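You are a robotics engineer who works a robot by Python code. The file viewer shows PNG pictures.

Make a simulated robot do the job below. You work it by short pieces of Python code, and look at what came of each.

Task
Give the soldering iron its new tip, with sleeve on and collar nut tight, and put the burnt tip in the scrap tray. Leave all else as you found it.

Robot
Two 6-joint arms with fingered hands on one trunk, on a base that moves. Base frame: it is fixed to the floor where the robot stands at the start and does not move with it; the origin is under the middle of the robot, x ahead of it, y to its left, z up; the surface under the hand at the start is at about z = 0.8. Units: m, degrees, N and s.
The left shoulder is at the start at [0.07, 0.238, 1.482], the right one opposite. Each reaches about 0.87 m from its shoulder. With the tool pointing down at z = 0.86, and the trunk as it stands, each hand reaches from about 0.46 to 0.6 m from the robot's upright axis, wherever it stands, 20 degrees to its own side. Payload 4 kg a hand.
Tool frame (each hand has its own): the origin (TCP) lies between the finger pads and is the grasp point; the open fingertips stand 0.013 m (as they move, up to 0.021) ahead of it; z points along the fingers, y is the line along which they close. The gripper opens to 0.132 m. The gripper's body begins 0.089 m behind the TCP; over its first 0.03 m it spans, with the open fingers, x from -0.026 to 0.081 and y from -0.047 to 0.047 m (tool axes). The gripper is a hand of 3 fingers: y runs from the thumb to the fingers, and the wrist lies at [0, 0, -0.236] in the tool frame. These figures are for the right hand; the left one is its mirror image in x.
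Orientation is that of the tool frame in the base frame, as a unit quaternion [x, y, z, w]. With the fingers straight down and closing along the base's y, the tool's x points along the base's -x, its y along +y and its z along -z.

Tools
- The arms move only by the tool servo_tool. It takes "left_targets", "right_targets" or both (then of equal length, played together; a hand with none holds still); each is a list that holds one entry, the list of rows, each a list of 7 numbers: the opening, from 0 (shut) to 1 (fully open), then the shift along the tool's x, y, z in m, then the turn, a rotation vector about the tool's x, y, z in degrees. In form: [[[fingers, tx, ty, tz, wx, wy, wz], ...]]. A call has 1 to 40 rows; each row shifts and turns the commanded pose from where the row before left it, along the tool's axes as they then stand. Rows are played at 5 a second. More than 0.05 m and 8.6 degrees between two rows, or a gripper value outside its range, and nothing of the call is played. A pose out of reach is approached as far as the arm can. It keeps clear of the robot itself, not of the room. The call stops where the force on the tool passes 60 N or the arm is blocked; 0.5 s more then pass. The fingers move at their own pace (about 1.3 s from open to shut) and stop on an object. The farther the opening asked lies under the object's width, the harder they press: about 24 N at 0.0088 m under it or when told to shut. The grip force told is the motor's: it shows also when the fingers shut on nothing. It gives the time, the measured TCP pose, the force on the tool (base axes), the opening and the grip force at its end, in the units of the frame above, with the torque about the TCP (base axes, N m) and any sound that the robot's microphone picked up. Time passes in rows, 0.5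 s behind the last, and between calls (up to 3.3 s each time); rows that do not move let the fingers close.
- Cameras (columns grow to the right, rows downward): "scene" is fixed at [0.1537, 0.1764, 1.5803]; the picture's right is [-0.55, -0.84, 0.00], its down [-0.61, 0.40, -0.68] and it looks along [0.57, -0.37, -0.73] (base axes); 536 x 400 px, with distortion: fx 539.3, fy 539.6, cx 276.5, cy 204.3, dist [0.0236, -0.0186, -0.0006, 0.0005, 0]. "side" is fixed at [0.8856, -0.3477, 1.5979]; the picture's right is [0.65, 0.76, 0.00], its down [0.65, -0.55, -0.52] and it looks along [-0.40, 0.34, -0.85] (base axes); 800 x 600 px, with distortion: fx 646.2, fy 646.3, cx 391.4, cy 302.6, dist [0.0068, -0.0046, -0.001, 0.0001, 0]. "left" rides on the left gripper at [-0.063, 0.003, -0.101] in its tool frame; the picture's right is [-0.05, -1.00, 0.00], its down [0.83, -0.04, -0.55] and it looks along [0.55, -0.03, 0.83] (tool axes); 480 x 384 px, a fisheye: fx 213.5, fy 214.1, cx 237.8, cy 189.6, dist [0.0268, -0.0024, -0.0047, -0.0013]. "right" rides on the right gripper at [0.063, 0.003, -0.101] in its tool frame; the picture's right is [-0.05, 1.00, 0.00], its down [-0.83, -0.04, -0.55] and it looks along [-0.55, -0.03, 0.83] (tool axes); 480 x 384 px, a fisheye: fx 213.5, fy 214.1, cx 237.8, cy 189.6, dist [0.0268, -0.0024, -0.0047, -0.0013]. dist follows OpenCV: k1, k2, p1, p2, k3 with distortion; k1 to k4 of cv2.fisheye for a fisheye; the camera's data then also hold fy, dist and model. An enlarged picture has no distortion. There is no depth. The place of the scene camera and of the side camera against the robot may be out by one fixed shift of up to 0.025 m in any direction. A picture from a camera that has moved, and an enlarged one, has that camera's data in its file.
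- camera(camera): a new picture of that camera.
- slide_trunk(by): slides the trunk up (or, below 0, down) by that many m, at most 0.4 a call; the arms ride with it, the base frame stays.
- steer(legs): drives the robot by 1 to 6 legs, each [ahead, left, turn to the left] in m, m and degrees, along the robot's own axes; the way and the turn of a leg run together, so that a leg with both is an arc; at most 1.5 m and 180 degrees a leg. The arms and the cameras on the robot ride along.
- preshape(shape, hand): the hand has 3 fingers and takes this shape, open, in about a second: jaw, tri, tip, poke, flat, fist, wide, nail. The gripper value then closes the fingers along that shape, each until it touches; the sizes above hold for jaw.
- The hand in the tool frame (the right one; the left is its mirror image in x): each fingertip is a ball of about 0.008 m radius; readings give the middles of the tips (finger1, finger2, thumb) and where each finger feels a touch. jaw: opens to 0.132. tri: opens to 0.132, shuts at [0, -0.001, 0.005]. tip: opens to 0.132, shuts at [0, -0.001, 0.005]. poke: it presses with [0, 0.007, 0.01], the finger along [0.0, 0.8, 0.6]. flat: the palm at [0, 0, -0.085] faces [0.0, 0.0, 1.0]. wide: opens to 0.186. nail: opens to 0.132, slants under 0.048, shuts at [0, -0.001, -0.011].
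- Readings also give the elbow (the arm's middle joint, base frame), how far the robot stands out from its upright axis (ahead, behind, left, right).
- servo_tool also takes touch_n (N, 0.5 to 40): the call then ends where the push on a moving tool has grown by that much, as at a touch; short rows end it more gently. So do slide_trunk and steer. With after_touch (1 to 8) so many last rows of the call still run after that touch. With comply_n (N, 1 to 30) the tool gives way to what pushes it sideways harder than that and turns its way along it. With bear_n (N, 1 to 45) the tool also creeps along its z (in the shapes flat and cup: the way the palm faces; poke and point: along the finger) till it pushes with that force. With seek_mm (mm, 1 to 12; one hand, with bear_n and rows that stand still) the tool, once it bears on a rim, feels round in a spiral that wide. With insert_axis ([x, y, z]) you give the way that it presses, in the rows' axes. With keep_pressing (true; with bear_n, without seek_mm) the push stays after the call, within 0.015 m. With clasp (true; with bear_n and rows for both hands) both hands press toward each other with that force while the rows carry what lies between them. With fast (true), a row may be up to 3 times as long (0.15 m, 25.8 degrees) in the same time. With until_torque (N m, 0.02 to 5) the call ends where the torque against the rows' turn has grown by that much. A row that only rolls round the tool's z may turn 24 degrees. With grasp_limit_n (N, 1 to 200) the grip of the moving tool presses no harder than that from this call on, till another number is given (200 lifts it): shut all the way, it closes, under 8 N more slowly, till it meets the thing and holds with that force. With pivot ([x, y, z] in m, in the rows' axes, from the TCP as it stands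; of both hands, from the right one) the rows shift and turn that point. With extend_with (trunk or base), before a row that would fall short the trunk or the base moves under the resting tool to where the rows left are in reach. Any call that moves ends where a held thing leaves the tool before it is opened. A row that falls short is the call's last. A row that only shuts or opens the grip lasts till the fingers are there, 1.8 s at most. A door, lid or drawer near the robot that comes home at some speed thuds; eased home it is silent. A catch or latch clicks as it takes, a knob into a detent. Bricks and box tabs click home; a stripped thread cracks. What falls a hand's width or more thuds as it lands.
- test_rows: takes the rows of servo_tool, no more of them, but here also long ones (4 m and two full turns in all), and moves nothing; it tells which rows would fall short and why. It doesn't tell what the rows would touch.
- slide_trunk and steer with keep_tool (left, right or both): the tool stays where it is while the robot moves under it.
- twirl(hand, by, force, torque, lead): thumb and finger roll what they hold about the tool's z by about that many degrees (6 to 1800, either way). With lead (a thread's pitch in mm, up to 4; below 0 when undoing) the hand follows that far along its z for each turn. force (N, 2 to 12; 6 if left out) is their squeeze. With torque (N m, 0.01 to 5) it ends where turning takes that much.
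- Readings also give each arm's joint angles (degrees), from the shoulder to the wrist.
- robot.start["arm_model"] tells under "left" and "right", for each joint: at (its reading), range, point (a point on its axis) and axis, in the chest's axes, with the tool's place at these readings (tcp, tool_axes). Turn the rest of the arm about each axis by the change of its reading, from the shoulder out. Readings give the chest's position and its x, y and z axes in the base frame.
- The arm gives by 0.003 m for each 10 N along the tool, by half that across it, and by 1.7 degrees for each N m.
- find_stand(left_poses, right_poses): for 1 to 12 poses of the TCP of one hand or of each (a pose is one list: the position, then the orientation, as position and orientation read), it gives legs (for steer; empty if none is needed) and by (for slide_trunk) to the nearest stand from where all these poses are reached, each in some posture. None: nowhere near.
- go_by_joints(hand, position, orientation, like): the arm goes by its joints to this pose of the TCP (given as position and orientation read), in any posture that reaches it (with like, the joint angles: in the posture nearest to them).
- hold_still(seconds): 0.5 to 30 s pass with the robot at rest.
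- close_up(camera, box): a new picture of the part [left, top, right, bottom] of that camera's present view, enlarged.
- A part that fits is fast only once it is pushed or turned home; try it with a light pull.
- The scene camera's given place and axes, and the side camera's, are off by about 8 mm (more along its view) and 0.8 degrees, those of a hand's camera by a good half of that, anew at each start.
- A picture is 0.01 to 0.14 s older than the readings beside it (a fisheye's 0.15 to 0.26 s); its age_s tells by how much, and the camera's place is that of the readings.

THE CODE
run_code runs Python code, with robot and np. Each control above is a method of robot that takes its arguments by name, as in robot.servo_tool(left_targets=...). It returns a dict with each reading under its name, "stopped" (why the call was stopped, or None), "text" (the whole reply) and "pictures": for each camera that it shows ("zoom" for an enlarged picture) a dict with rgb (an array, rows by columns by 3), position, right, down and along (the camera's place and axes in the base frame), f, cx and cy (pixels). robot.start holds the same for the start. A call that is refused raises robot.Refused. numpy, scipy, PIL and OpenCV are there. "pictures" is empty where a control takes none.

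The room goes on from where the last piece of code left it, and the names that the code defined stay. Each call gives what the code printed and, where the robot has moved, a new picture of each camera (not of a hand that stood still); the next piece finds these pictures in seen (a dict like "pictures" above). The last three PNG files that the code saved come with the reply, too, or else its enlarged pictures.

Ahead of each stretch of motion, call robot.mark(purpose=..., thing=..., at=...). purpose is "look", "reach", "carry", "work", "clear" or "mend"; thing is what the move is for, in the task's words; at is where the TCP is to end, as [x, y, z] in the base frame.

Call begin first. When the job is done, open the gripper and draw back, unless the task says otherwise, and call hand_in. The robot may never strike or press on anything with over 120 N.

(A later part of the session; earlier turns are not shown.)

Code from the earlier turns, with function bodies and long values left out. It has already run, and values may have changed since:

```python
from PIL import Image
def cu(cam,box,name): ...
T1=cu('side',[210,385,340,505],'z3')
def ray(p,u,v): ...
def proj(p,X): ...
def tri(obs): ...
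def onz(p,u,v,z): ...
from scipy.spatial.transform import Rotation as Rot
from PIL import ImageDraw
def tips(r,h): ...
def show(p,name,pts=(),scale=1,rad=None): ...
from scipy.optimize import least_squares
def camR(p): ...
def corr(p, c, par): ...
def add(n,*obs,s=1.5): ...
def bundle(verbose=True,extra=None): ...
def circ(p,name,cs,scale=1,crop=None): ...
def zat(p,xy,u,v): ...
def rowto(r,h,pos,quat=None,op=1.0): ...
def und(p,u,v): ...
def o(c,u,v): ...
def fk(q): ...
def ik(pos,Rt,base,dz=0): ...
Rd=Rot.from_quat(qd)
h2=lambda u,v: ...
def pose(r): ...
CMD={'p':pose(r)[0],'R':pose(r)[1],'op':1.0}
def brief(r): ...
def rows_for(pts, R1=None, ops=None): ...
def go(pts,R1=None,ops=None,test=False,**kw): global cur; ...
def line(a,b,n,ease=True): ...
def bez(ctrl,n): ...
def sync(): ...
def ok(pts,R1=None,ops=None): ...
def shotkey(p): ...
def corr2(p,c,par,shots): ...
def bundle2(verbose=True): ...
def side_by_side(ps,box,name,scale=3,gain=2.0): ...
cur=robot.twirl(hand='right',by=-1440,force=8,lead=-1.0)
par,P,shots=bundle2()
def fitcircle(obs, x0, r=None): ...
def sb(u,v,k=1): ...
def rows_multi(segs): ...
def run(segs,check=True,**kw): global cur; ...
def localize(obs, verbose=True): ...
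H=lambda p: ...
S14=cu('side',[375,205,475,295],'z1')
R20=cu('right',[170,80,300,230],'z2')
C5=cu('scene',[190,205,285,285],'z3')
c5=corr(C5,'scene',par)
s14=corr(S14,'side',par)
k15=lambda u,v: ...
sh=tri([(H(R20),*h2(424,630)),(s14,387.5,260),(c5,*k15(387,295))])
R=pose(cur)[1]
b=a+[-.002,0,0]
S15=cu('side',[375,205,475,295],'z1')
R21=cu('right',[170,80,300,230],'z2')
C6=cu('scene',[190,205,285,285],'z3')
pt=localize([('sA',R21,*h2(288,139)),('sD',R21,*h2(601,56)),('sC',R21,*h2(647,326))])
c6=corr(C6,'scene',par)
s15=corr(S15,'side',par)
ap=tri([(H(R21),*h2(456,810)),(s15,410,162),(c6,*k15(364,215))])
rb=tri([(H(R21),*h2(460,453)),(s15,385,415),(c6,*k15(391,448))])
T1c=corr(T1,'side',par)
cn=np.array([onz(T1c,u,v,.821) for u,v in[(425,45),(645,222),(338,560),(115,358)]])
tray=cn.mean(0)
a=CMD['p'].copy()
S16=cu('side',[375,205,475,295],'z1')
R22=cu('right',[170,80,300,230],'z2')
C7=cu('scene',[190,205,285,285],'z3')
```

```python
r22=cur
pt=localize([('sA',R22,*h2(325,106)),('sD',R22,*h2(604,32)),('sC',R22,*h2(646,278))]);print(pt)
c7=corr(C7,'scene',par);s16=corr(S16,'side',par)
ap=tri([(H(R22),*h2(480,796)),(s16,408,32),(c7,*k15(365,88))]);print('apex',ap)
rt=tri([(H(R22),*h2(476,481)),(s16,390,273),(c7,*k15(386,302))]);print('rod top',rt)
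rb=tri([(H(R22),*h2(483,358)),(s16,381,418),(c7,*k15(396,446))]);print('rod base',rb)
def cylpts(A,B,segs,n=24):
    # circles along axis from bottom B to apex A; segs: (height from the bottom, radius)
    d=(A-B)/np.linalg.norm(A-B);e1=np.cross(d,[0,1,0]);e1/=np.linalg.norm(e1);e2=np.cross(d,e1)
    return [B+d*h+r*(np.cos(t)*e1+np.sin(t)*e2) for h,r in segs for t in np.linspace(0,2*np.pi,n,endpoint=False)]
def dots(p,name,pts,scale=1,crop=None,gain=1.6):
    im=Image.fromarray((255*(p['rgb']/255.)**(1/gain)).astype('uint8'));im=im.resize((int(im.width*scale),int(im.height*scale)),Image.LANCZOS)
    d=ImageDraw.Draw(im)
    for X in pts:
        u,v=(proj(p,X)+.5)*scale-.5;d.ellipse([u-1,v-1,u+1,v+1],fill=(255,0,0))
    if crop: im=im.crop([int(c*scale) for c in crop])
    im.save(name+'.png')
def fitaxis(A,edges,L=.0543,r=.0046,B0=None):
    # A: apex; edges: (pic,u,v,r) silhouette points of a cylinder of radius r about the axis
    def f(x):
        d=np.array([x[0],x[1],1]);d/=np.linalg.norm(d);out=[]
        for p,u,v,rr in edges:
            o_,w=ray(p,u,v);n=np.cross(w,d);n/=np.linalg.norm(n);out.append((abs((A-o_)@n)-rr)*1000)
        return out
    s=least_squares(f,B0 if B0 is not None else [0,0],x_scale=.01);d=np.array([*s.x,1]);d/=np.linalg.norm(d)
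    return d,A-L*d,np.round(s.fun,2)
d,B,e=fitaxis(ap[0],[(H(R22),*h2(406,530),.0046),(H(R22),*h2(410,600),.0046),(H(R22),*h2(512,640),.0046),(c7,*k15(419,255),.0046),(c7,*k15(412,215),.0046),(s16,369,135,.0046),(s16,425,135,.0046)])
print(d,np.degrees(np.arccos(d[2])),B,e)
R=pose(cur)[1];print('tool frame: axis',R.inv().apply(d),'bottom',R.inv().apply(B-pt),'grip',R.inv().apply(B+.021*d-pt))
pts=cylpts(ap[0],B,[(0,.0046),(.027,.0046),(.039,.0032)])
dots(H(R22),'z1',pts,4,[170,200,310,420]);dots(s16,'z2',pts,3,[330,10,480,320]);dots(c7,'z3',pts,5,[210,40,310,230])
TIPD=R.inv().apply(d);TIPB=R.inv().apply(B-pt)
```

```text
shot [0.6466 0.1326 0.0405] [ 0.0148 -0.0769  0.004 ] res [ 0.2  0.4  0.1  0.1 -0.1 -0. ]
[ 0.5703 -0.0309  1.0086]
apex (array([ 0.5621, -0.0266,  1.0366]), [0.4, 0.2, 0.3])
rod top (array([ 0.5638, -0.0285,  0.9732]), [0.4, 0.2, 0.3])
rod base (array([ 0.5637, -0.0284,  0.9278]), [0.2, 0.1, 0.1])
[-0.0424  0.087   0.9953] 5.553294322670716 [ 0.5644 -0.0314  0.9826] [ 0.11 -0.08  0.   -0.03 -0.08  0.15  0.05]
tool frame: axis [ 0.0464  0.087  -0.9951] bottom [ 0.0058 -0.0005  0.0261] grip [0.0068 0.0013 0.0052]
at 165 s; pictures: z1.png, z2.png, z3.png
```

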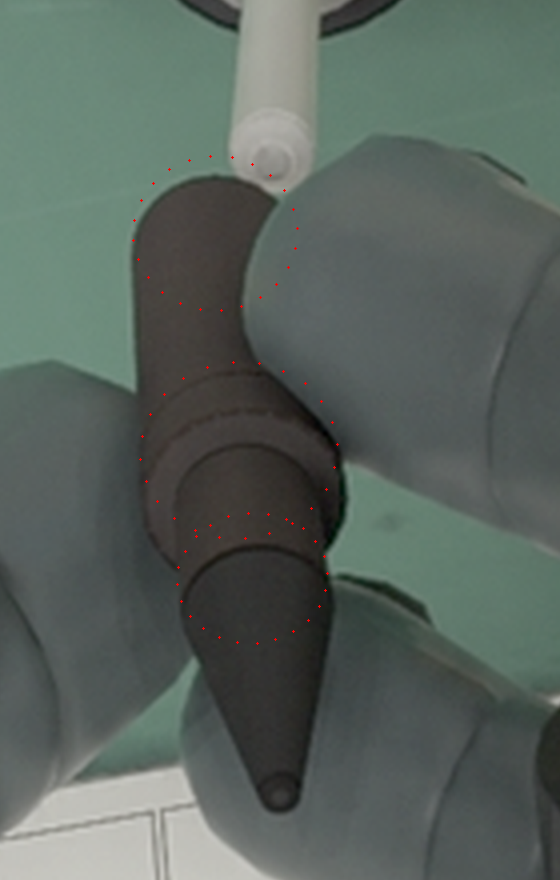

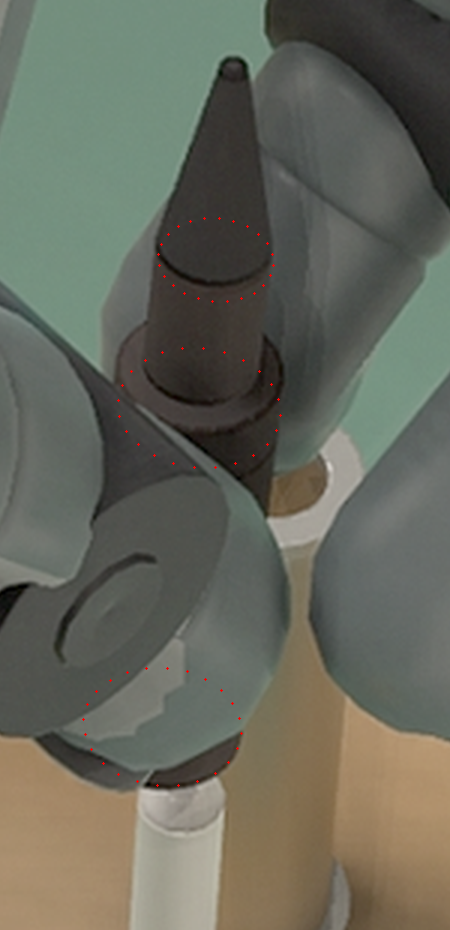

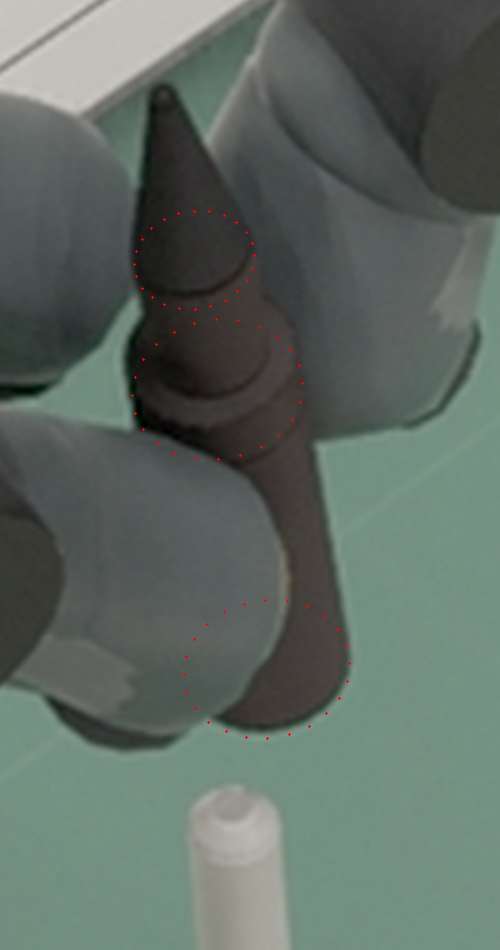

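```python
CMD['p']=pt.copy()
Rt=Rot.from_euler('z',-55,degrees=True)*Rd*Rot.from_euler('y',-22,degrees=True)
dd=Rt.apply(TIPD);u=dd[:2]/np.linalg.norm(dd[:2]);print(dd,u)
Bt=np.r_[tray[:2]-.026*u,.8085]
g=Bt-Rt.apply(TIPB);print(g)
robot.mark(purpose='carry',thing='burnt tip',at=list(map(float,g)))
a=CMD['p'].copy()
arc=bez([a,a+[0,-.03,.025],[.58,-.17,1.0],[g[0],g[1],.95],[g[0],g[1],.87],g+[0,0,.022]],13)
print(np.array(arc))
run([(arc,Rt,0.),([g+[0,0,.012]],None,0.)])
S17=cu('side',[200,340,360,510],'z1')
R23=cu('right',[140,80,330,260],'z2')
```

```text
[-0.1673  0.3905  0.9053] [-0.3937  0.9192]
[ 0.5968 -0.3121  0.8349]
[[ 0.5709 -0.0469  1.015 ]
 [ 0.5725 -0.0707  1.0154]
 [ 0.5749 -0.1004  1.0108]
 [ 0.578  -0.1339  1.0019]
 [ 0.5814 -0.169   0.9893]
 [ 0.5849 -0.2034  0.9738]
 [ 0.5882 -0.235   0.956 ]
 [ 0.5912 -0.2622  0.9366]
 [ 0.5936 -0.2837  0.9167]
 [ 0.5953 -0.2988  0.8972]
 [ 0.5963 -0.3077  0.8796]
 [ 0.5967 -0.3115  0.8654]
 [ 0.5968 -0.3121  0.8569]]
stopped: None
   clock: 168.6
   right_position: [0.5956, -0.3095, 0.8464]
   right_orientation: [0.453, 0.871, -0.085, 0.169]
   right_wrist_force: [-0.6, -0.3, -0.7]
   right_wrist_torque: [0.01, 0.01, -0.01]
   right_width: 0.0007
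   right_finger_force: 4.9
   right_fingertips: [[0.0116, 0.0089, 0.0057], [-0.0111, 0.0052, 0.0032], [0.0004, -0.009, 0.0039]]
   right_touch: [[0.0075, 0.0038, 0.0044], -, [0.0039, -0.0027, 0.0041]]
   right_joint angles: [5.0, 31.7, 0.0, 57.2, 12.2, -57.5, -19.8]
   right joints allow a turn about the tool's z of: [190.0, -150.0]
CMD [ 0.5968 -0.3121  0.8469]
at 169 s; pictures: scene, right, side, z1.png, z2.png
```

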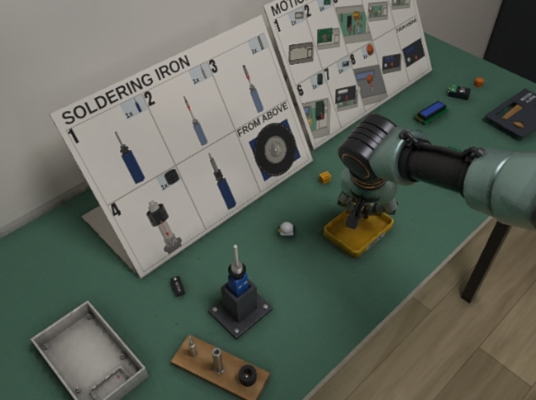

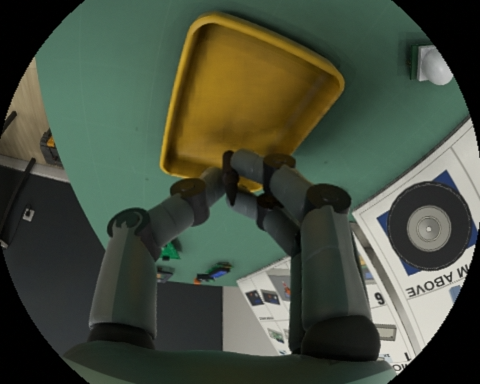

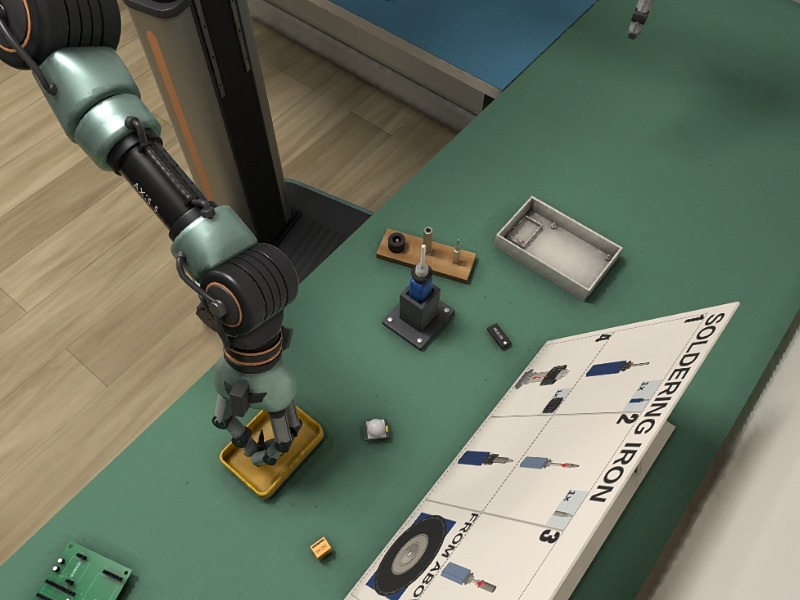

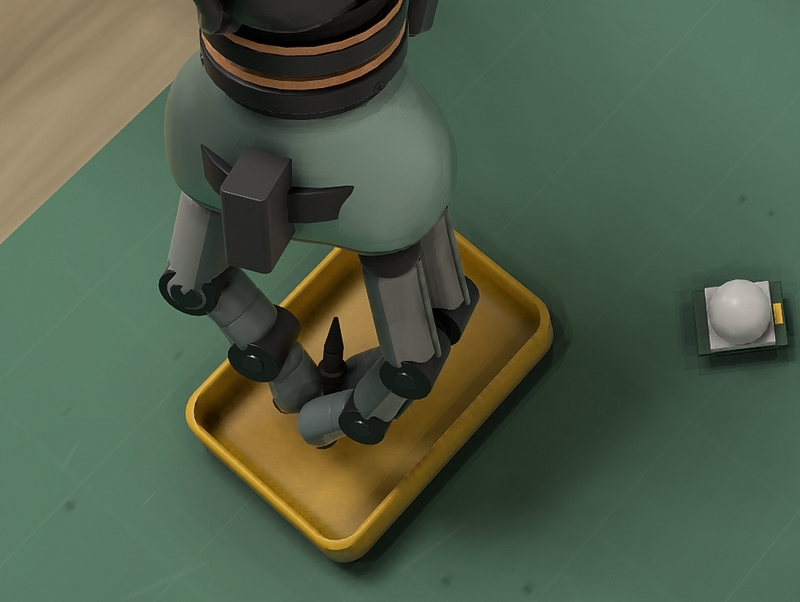

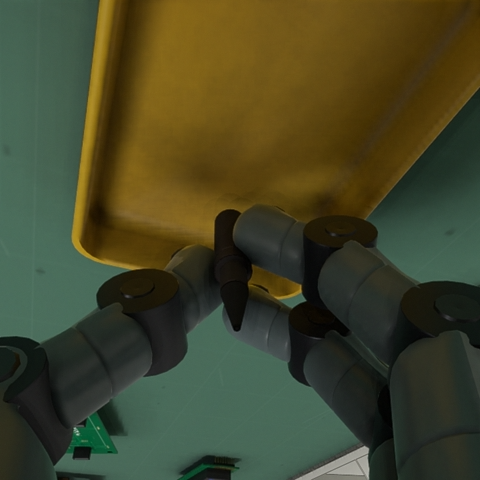

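```python
a=CMD['p'].copy()
run([([a+[0,0,-d] for d in(.004,.008,.011,.013,.0145)],None,0.)],touch_n=1.5)
sync_z=cur['right_position'][2]
if cur['stopped']: CMD['p'][2]=sync_z
a=CMD['p'].copy()
robot.mark(purpose='clear',thing='burnt tip',at=list(map(float,a+[-.003,.008,.04])))
run([([a],None,.2),([a+[0,.001,.008],a+[-.001,.004,.022],a+[-.003,.008,.04]],None,.2)])
S18=cu('side',[200,340,360,510],'z1')
R24=cu('right',[140,40,350,230],'z2')
S19=cu('side',[405,215,485,290],'z3')
```

```text
stopped: None
   clock: 170.0
   right_position: [0.5935, -0.31, 0.8335]
   right_orientation: [0.453, 0.871, -0.086, 0.169]
   right_wrist_force: [0.0, -0.2, -0.3]
   right_wrist_torque: [-0.02, 0.0, 0.01]
   right_width: 0.0007
   right_finger_force: 4.9
   right_fingertips: [[0.0116, 0.0089, 0.0057], [-0.0111, 0.0052, 0.0032], [0.0004, -0.009, 0.0039]]
   right_touch: [[0.0088, 0.0043, 0.0049], -, [0.0046, -0.0026, 0.0049]]
   right_joint angles: [7.0, 30.4, 0.0, 52.5, 11.1, -54.6, -20.7]
   right joints allow a turn about the tool's z of: [190.0, -150.0]
CMD [ 0.5968 -0.3121  0.8324]
stopped: None
   clock: 172.3
   right_position: [0.5933, -0.3032, 0.8725]
   right_orientation: [0.453, 0.871, -0.085, 0.169]
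   right_wrist_force: [0.5, 0.6, -0.1]
   right_wrist_torque: [-0.01, 0.01, -0.02]
   right_width: 0.0266
   right_finger_force: 0.1
   right_fingertips: [[0.0124, 0.0203, 0.0048], [-0.0119, 0.021, 0.0048], [0.0007, -0.0222, 0.0046]]
   right_joint angles: [1.4, 33.7, 0.0, 66.1, 13.7, -63.1, -17.4]
   right joints allow a turn about the tool's z of: [190.0, -150.0]
CMD [ 0.5938 -0.3041  0.8724]
at 172 s; pictures: scene, right, side, z1.png, z2.png, z3.png
```

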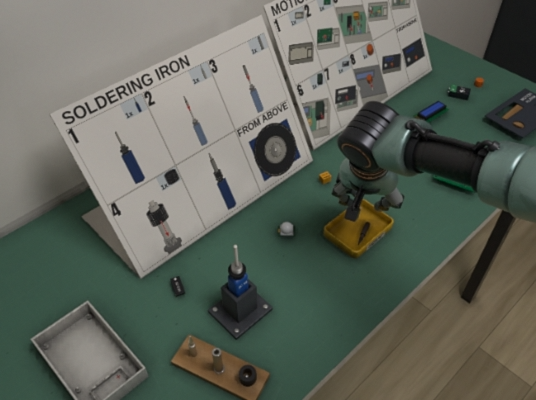

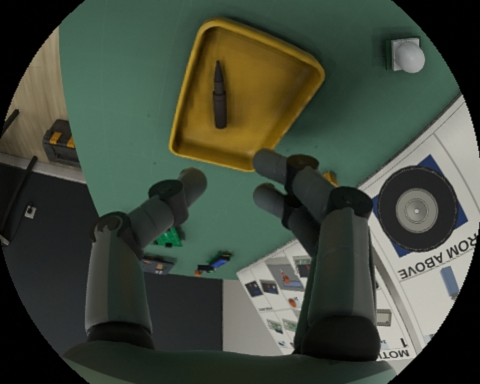

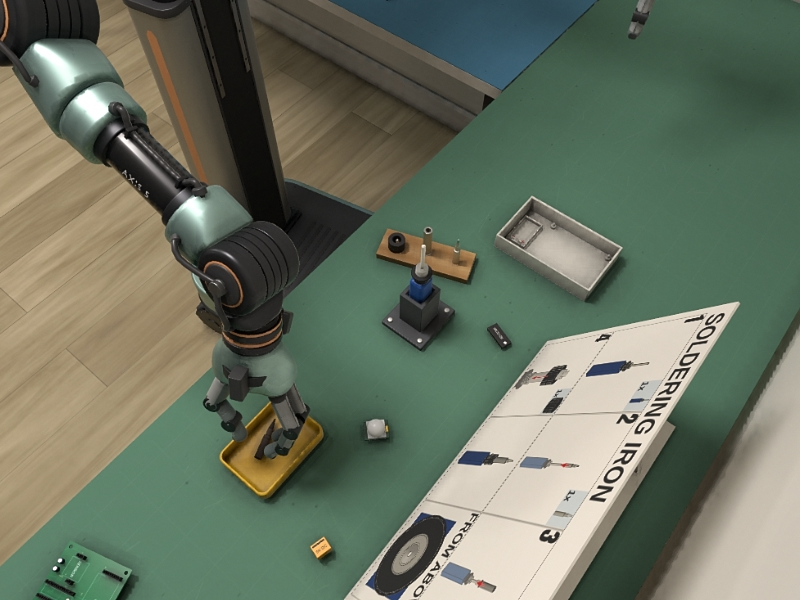

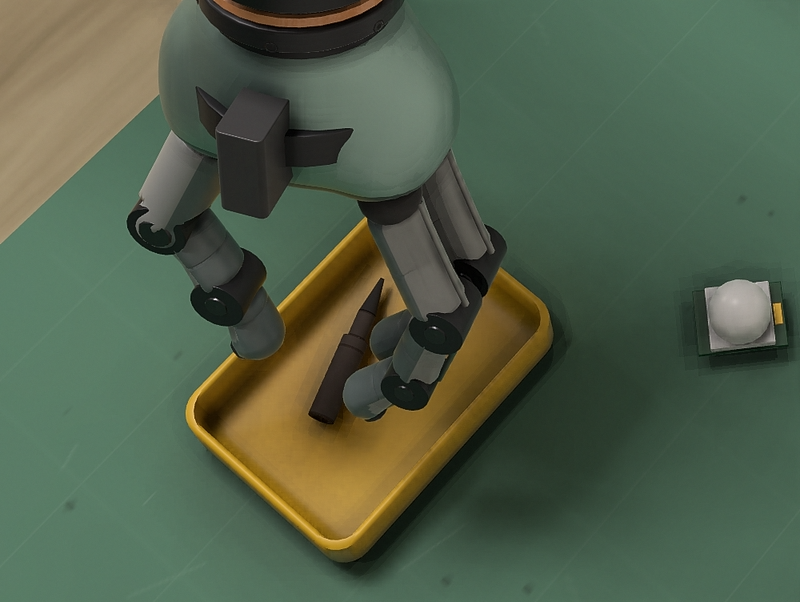

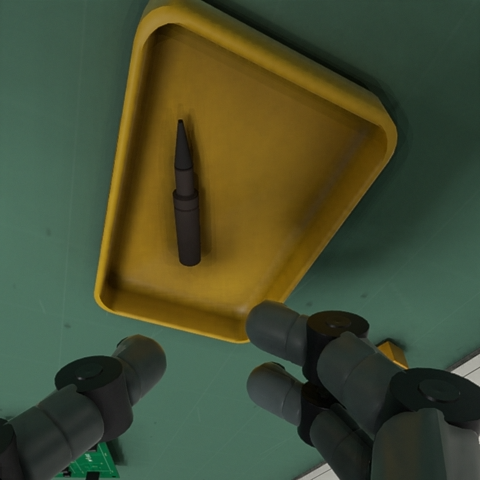

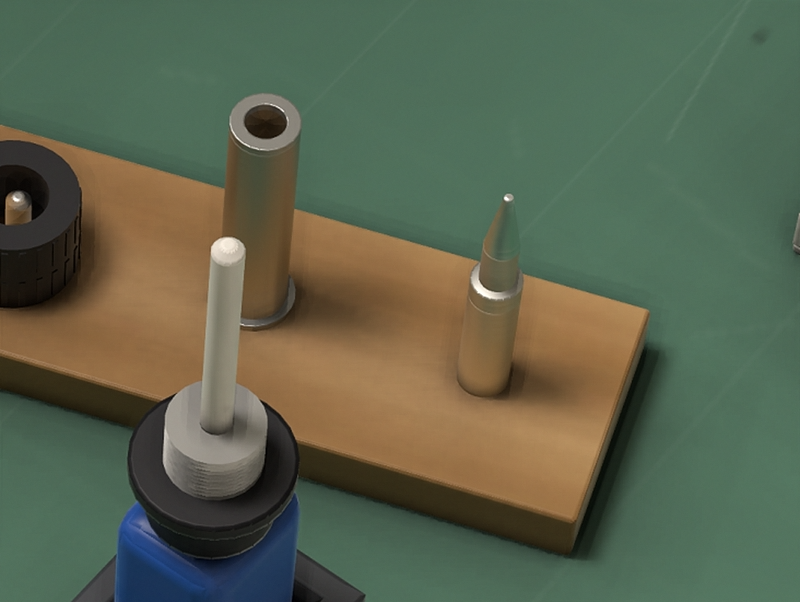

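```python
def align(v,w):
    v=v/np.linalg.norm(v);w=np.array(w,float)/np.linalg.norm(w);c=np.cross(v,w);s=np.linalg.norm(c)
    return Rot.from_rotvec(c/s*np.arctan2(s,v@w)) if s>1e-9 else Rot.identity()
Rg=align(Rd.apply(TIPD),[0,0,1])*Rd
GRIP=np.array([.0063,.0010,.0052])
nt=np.r_[P['newapex'][:2],.8345]
g=nt-Rg.apply(GRIP);print(g)
CMD['p']=(CMD['p']+np.array(cur['right_position']))/2
robot.mark(purpose='reach',thing='new tip',at=list(map(float,g)))
a=CMD['p'].copy()
arc=bez([a,[.585,-.26,.98],[.57,-.13,1.06],[.545,.03,1.10],[g[0],g[1]+.015,1.03],[g[0],g[1],.96],[g[0],g[1],.90]],14)
print(np.array(arc))
down=[[g[0],g[1],z] for z in(.877,.860,.848,.842,g[2])]
run([(arc,Rg,.2),(down,None,[.2,.2,.18,.16,.14])])
S20=cu('side',[405,205,505,295],'z1');show(corr(S20,'side',par),'z1',tips(cur,'right'),1,rad=.008)
R25=cu('right',[130,60,320,230],'z2');show(corr(R25,'right',par),'z2',P.values(),2)
C8=cu('scene',[150,300,252,385],'z3');show(C8,'z3',[],1.5)
```

```text
[0.5379 0.0691 0.8393]
[[ 0.5894 -0.2788  0.9163]
 [ 0.5842 -0.2435  0.9552]
 [ 0.5782 -0.201   0.9881]
 [ 0.5717 -0.1546  1.014 ]
 [ 0.5651 -0.1077  1.032 ]
 [ 0.5587 -0.0629  1.0418]
 [ 0.5529 -0.023   1.0432]
 [ 0.5479  0.0105  1.0366]
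 [ 0.544   0.0363  1.0229]
 [ 0.5411  0.0542  1.0034]
 [ 0.5393  0.0646  0.9796]
 [ 0.5383  0.0691  0.9534]
 [ 0.5379  0.0696  0.9264]
 [ 0.5379  0.0691  0.9   ]]
Traceback (most recent call last):
  File "code44", line 15, in <module>
    run([(arc,Rg,.2),(down,None,[.2,.2,.18,.16,.14])])
    ~~~^^^^^^^^^^^^^^^^^^^^^^^^^^^^^^^^^^^^^^^^^^^^^^^
  File "code29", line 14, in run
    cur=robot.servo_tool(right_targets=[rows],**kw)
Refused: row 1 steps farther than a row can; nothing moved
at 172 s; pictures: scene, side
```

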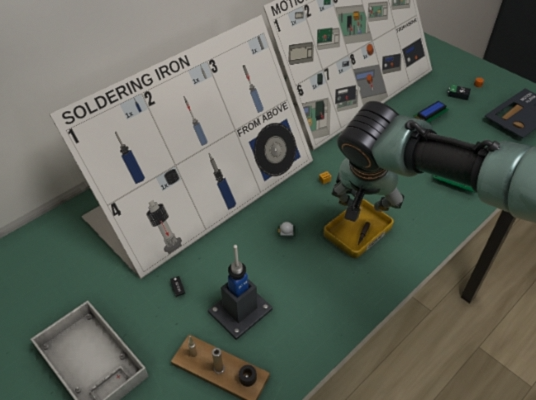

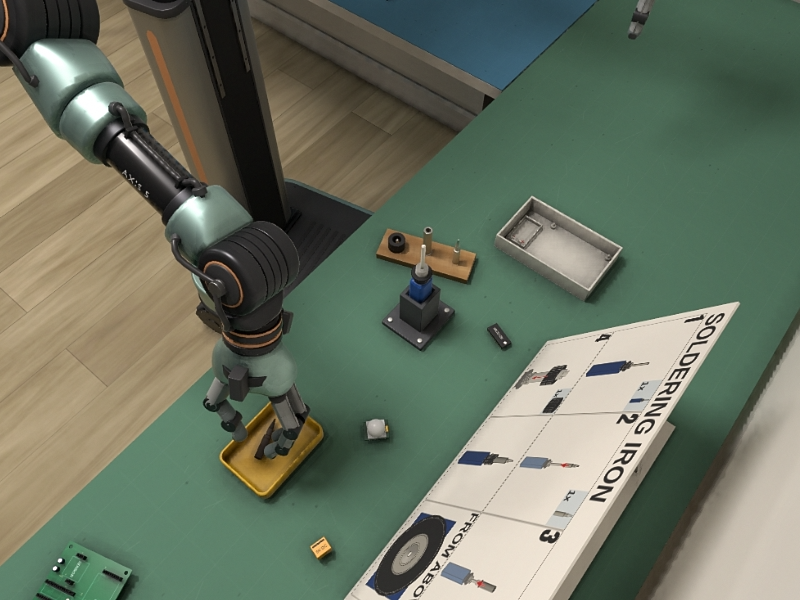

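```python
arc=bez([a,[.585,-.26,.98],[.57,-.13,1.05],[.545,.03,1.08],[g[0],g[1]+.015,1.02],[g[0],g[1],.96],[g[0],g[1],.90]],16)
print(np.linalg.norm(np.diff(np.array([a]+arc),axis=0),axis=1).max(),[np.round(p,3) for p in arc if abs(p[1]+.028)<.09])
down=[[g[0],g[1],z] for z in(.879,.862,.850,.843,g[2])]
run([(arc,Rg,.2),(down,None,[.2,.2,.18,.16,.14])])
S20=cu('side',[405,205,505,295],'z1');show(corr(S20,'side',par),'z1',tips(cur,'right'),1,rad=.008)
R25=cu('right',[130,60,320,230],'z2');show(corr(R25,'right',par),'z2',P.values(),2)
C8=cu('scene',[150,300,252,385],'z3');show(C8,'z3',[],1.5)
```

```text
0.046183673264427724 [array([ 0.563, -0.096,  1.026]), array([ 0.558, -0.058,  1.032]), array([ 0.553, -0.023,  1.032]), array([0.549, 0.007, 1.027]), array([0.545, 0.031, 1.017]), array([0.542, 0.048, 1.003]), array([0.54 , 0.06 , 0.986])]
stopped: None
   clock: 177.5
   right_position: [0.5368, 0.0705, 0.8396]
   right_orientation: [0.001, 0.999, 0.046, -0.022]
   right_wrist_force: [0.7, -0.1, -0.7]
   right_wrist_torque: [0.0, -0.01, 0.0]
   right_width: 0.0182
   right_finger_force: 0.0
   right_fingertips: [[0.0123, 0.017, 0.005], [-0.0121, 0.0172, 0.0047], [0.0004, -0.0183, 0.0053]]
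   right_joint angles: [19.3, 0.9, 0.0, 55.3, 6.9, -74.9, -69.3]
   right joints allow a turn about the tool's z of: [240.0, -100.0]
CMD [0.5379 0.0691 0.8393]
at 177 s; pictures: scene, right, side, z1.png, z2.png, z3.png
```

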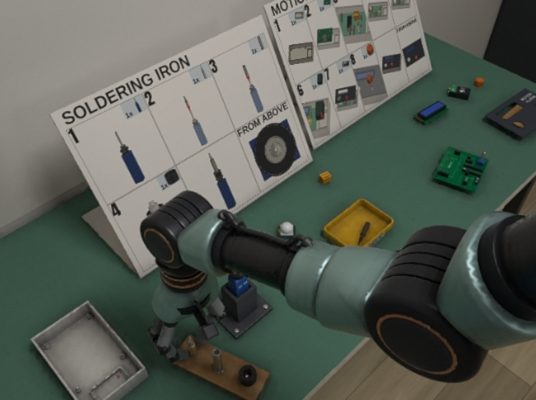

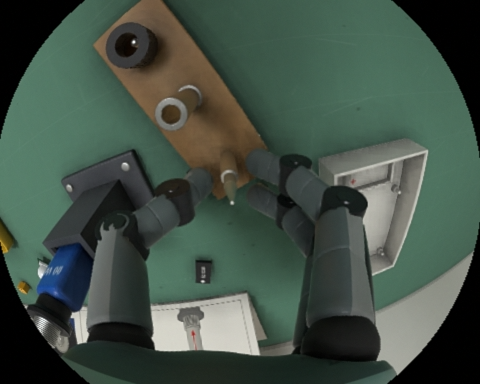

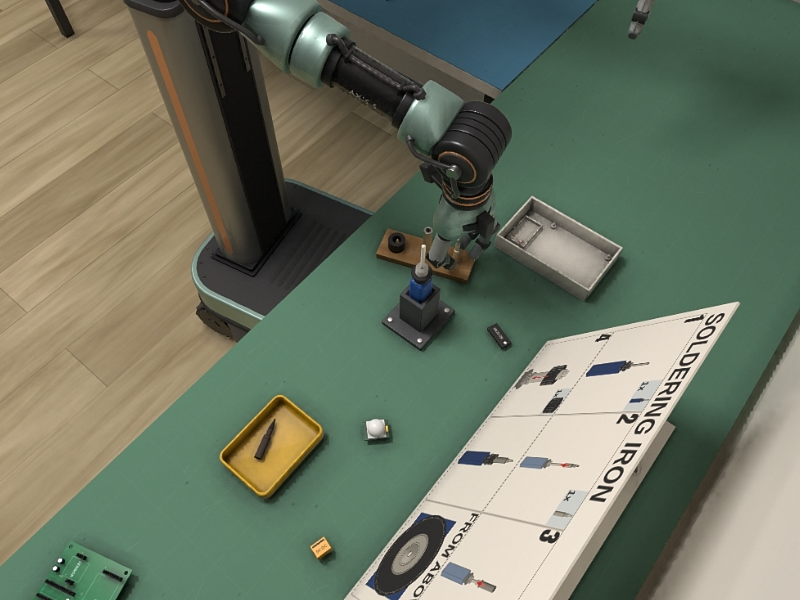

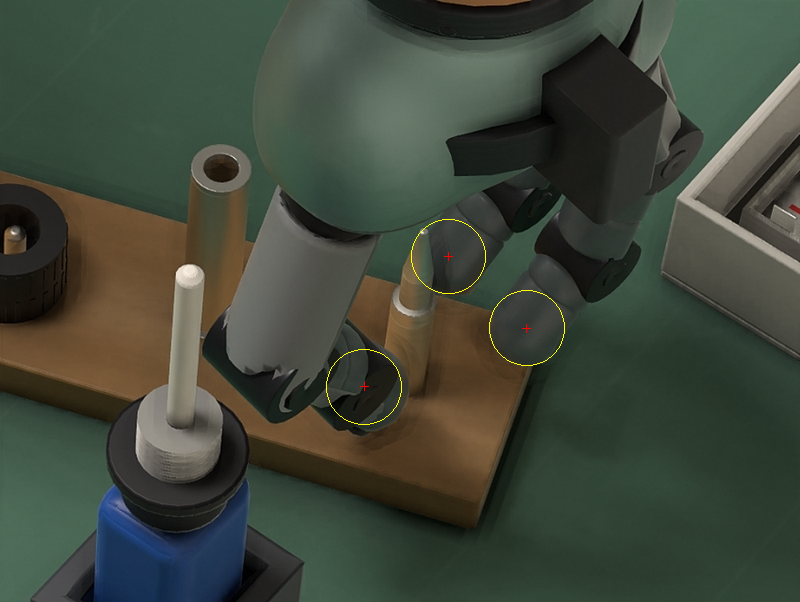

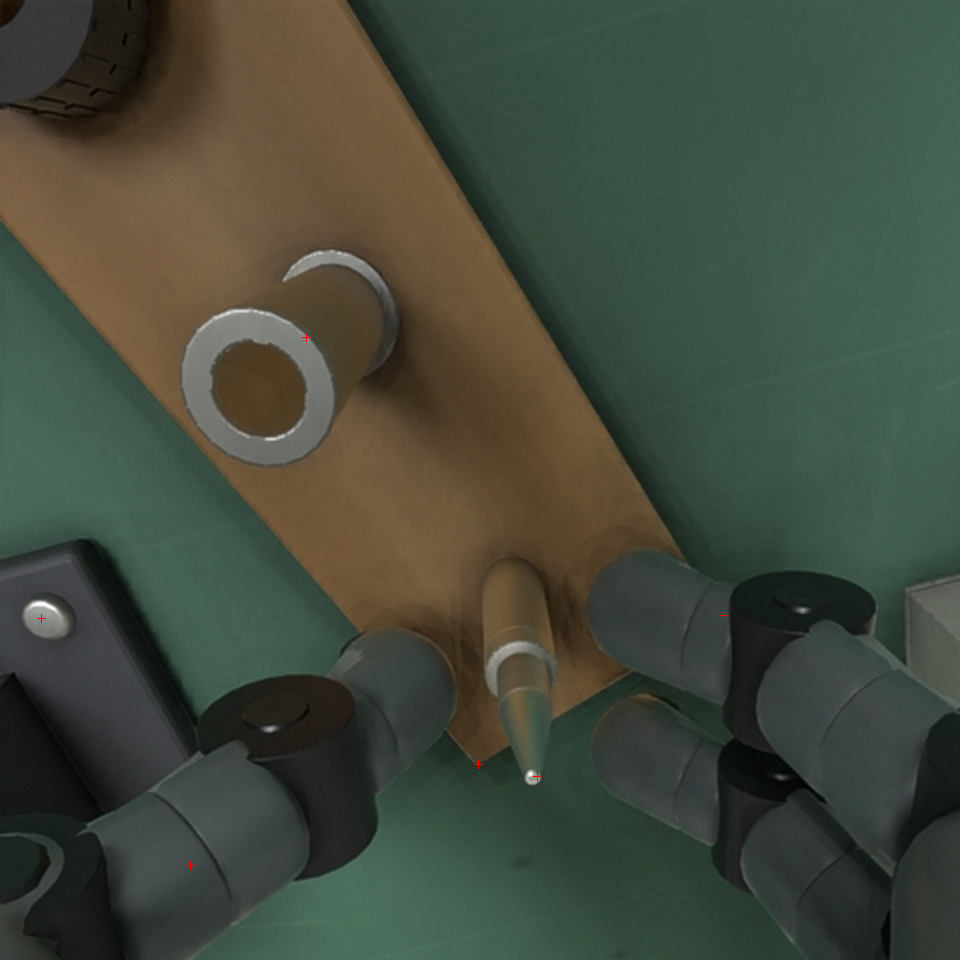

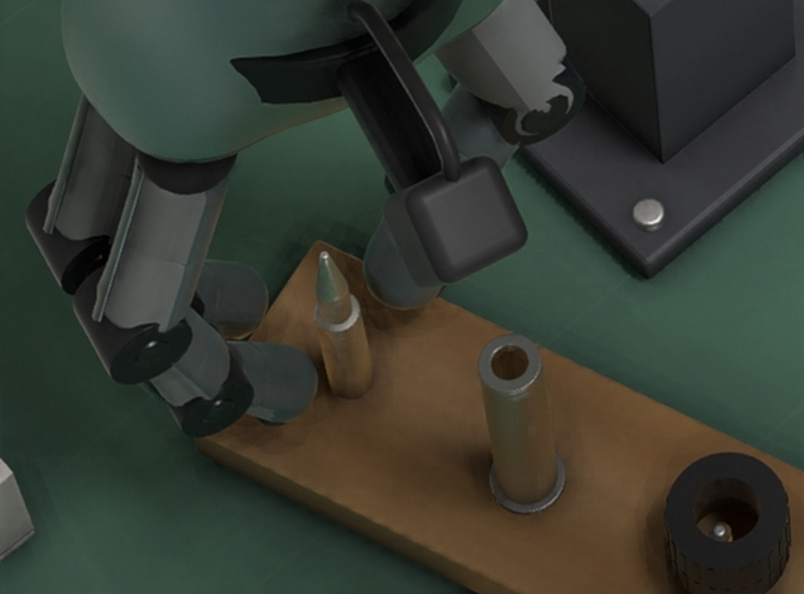

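```python
r25=cur
pt=localize([('sD',R25,*h2(45,617)),('newapex',R25,*h2(532,777)),('b3',R25,*h2(477,765))]);print(pt)
R=Rot.from_rotvec(shots[shotkey(R25)][3:])*pose(cur)[1]
print('tip in tool',R.inv().apply(nt-pt),'axis',R.inv().apply([0,0,1]))
c8=corr(C8,'scene',par);s20=corr(S20,'side',par)
SL=tri([(H(R25),*h2(258,387)),(s20,221,167),(c8,*k15(510,362))]);print('sleeve top',SL)
B=pt+R.apply(TIPB);A=B+.0543*R.apply(TIPD)
dots(H(R25),'z1',cylpts(A,B,[(0.0005,.0046),(.029,.0046)])+[A],4,[200,260,330,410])
```

```text
shot [-0.3587  0.3257  0.6282] [-0.1138  0.0045  0.0136] res [-0.9  0.6  0.8 -0.2 -0.  -0.4]
[0.5364 0.0708 0.8402]
tip in tool [ 0.0049 -0.0009  0.0059] axis [ 0.0441  0.0898 -0.995 ]
sleeve top (array([0.491 , 0.0501, 0.8663]), [0.2, 0.1, 0.1])
at 177 s; pictures: z1.png
```

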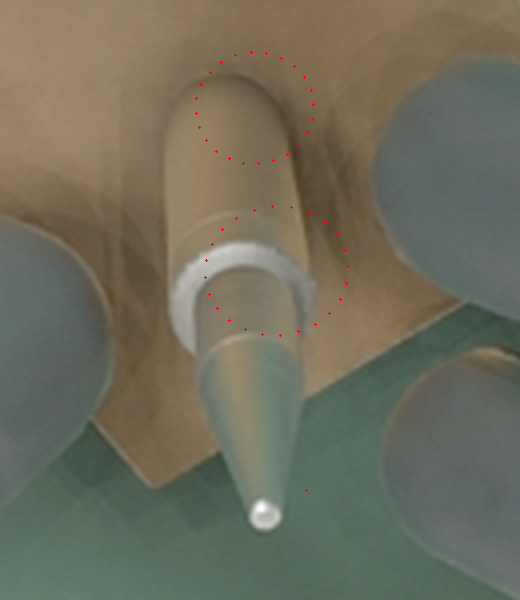

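```python
a=CMD['p'].copy();b=a+[.0016,-.002,0]
run([([b],None,.11),([b],None,0.)],grasp_limit_n=5)
S21=cu('side',[405,205,505,295],'z1')
R26=cu('right',[130,60,320,230],'z2');show(corr(R26,'right',par),'z2',P.values(),2)
C9=cu('scene',[150,300,252,385],'z3');show(C9,'z3',[],1.5)
```

```text
stopped: None
   clock: 178.9
   right_position: [0.5385, 0.0671, 0.8395]
   right_orientation: [0.001, 0.999, 0.046, -0.022]
   right_wrist_force: [0.0, 0.1, 0.4]
   right_wrist_torque: [0.0, -0.03, -0.02]
   right_width: 0.0013
   right_finger_force: 5.0
   right_fingertips: [[0.0122, 0.0142, 0.0047], [-0.012, 0.0068, 0.0055], [-0.0008, -0.0082, 0.0047]]
   right_touch: [[0.0083, 0.0074, 0.0051], -, [0.004, -0.001, 0.0045]]
   right_joint angles: [19.4, 1.2, 0.0, 55.2, 7.1, -74.9, -69.5]
   right joints allow a turn about the tool's z of: [240.0, -100.0]
CMD [0.5395 0.0671 0.8393]
at 179 s; pictures: scene, right, side, z1.png, z2.png, z3.png
```

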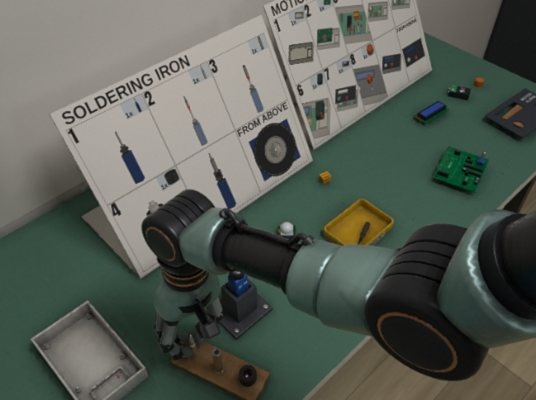

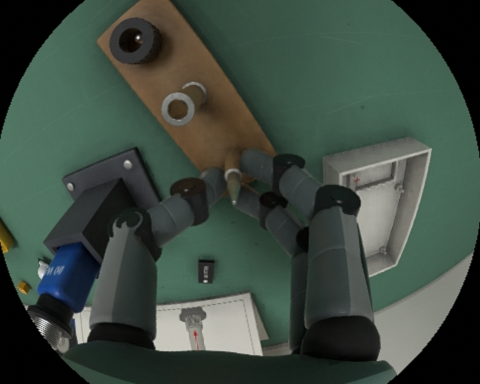

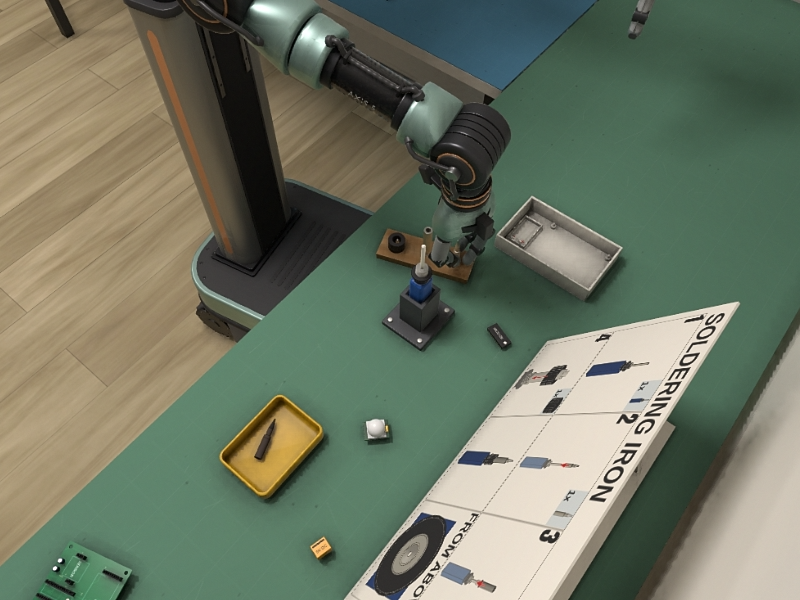

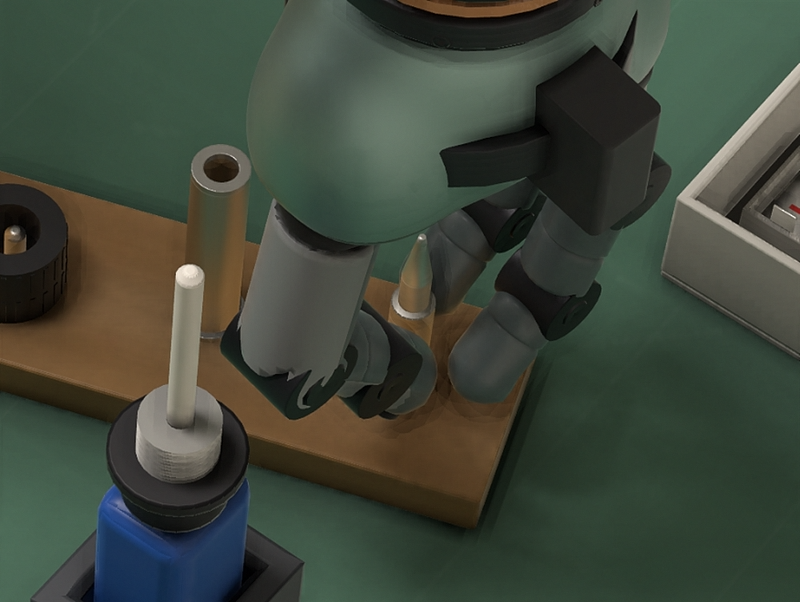

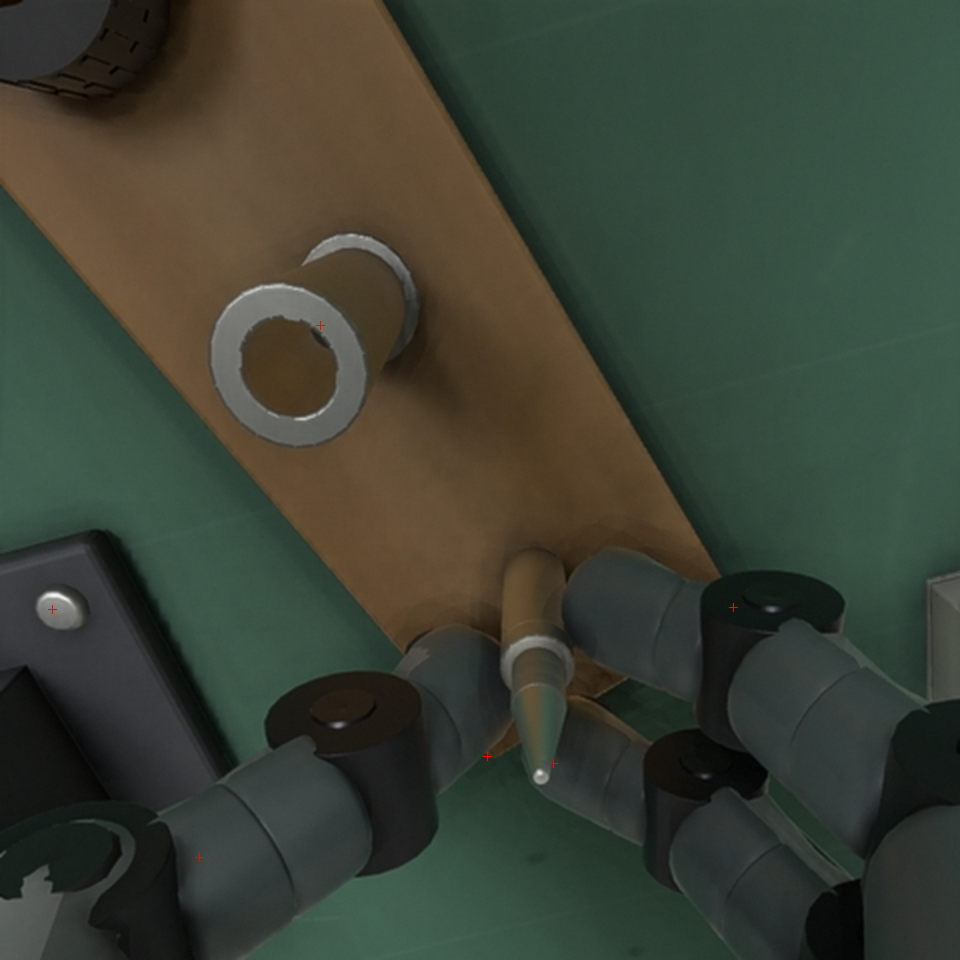

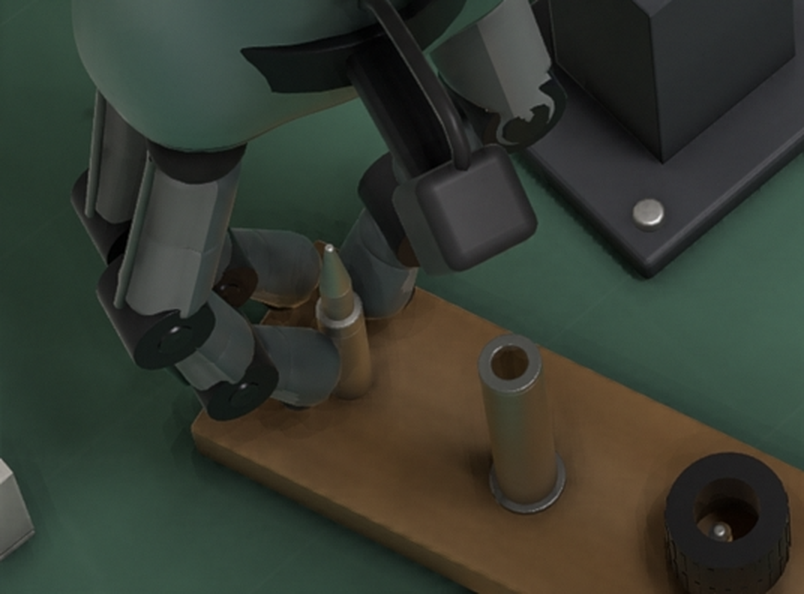

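```python
ROD=rt[0].copy()
off=nt-np.array([0.5383,0.0665,0.840]);print(off)
g=np.array([ROD[0]-off[0],ROD[1]-off[1]+.001,1.006]);print(g)
robot.mark(purpose='carry',thing='new tip',at=[float(g[0]),float(g[1]),0.973])
a=CMD['p'].copy()
up=[a+[0,0,d] for d in(.003,.009,.018,.032)]
arc=bez([up[-1],[a[0],a[1],.95],[.545,.07,1.03],[g[0],g[1]+.01,1.035],[g[0],g[1],1.016],g],12)
print(np.array(arc))
run([(up,None,0.),(arc,None,0.)],grasp_limit_n=5)
def look3(sbox=[385,195,465,285],hbox=[195,110,275,215],cbox=[200,200,270,275]):
    S=cu('side',sbox,'z1');Hh=cu('right',hbox,'z2');C=cu('scene',cbox,'z3')
    for p,n,k in((S,'z1',1.5),(Hh,'z2',2),(C,'z3',2)): dots(p,n,[],k,gain=1.4)
    return S,Hh,C
S22,R27,C10=look3()
R28=cu('right',[170,60,300,190],'zz');Image.fromarray(R28['rgb']).save('zz.npy.jpg')
import os;os.remove('zz.png')
```

```text
[-0.007   0.004  -0.0055]
[ 0.5707 -0.0315  1.006 ]
[[ 0.5399  0.0668  0.9038]
 [ 0.5415  0.0644  0.9342]
 [ 0.5442  0.0585  0.9609]
 [ 0.5478  0.049   0.9829]
 [ 0.5522  0.0364  0.9997]
 [ 0.5568  0.0218  1.0112]
 [ 0.5613  0.0068  1.0177]
 [ 0.5651 -0.0071  1.0199]
 [ 0.568  -0.0184  1.0188]
 [ 0.5698 -0.0263  1.0153]
 [ 0.5706 -0.0305  1.0106]
 [ 0.5707 -0.0315  1.006 ]]
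stopped: None
   clock: 182.4
   right_position: [0.5687, -0.0318, 1.0064]
   right_orientation: [0.001, 0.999, 0.045, -0.024]
   right_wrist_force: [-0.5, -1.1, 0.0]
   right_wrist_torque: [-0.02, 0.01, 0.0]
   right_width: 0.0006
   right_finger_force: 4.9
   right_fingertips: [[0.0124, 0.0128, 0.0051], [-0.0121, 0.005, 0.0035], [0.0001, -0.0061, 0.003]]
   right_touch: [[0.0076, 0.0086, 0.004], -, [0.0032, -0.0001, 0.004]]
   right_joint angles: [15.0, 18.7, 0.0, 88.7, 24.6, -104.0, -66.2]
   right joints allow a turn about the tool's z of: [230.0, -100.0]
CMD [ 0.5707 -0.0315  1.006 ]
at 182 s; pictures: scene, right, side, z1.png, z2.png, z3.png
```

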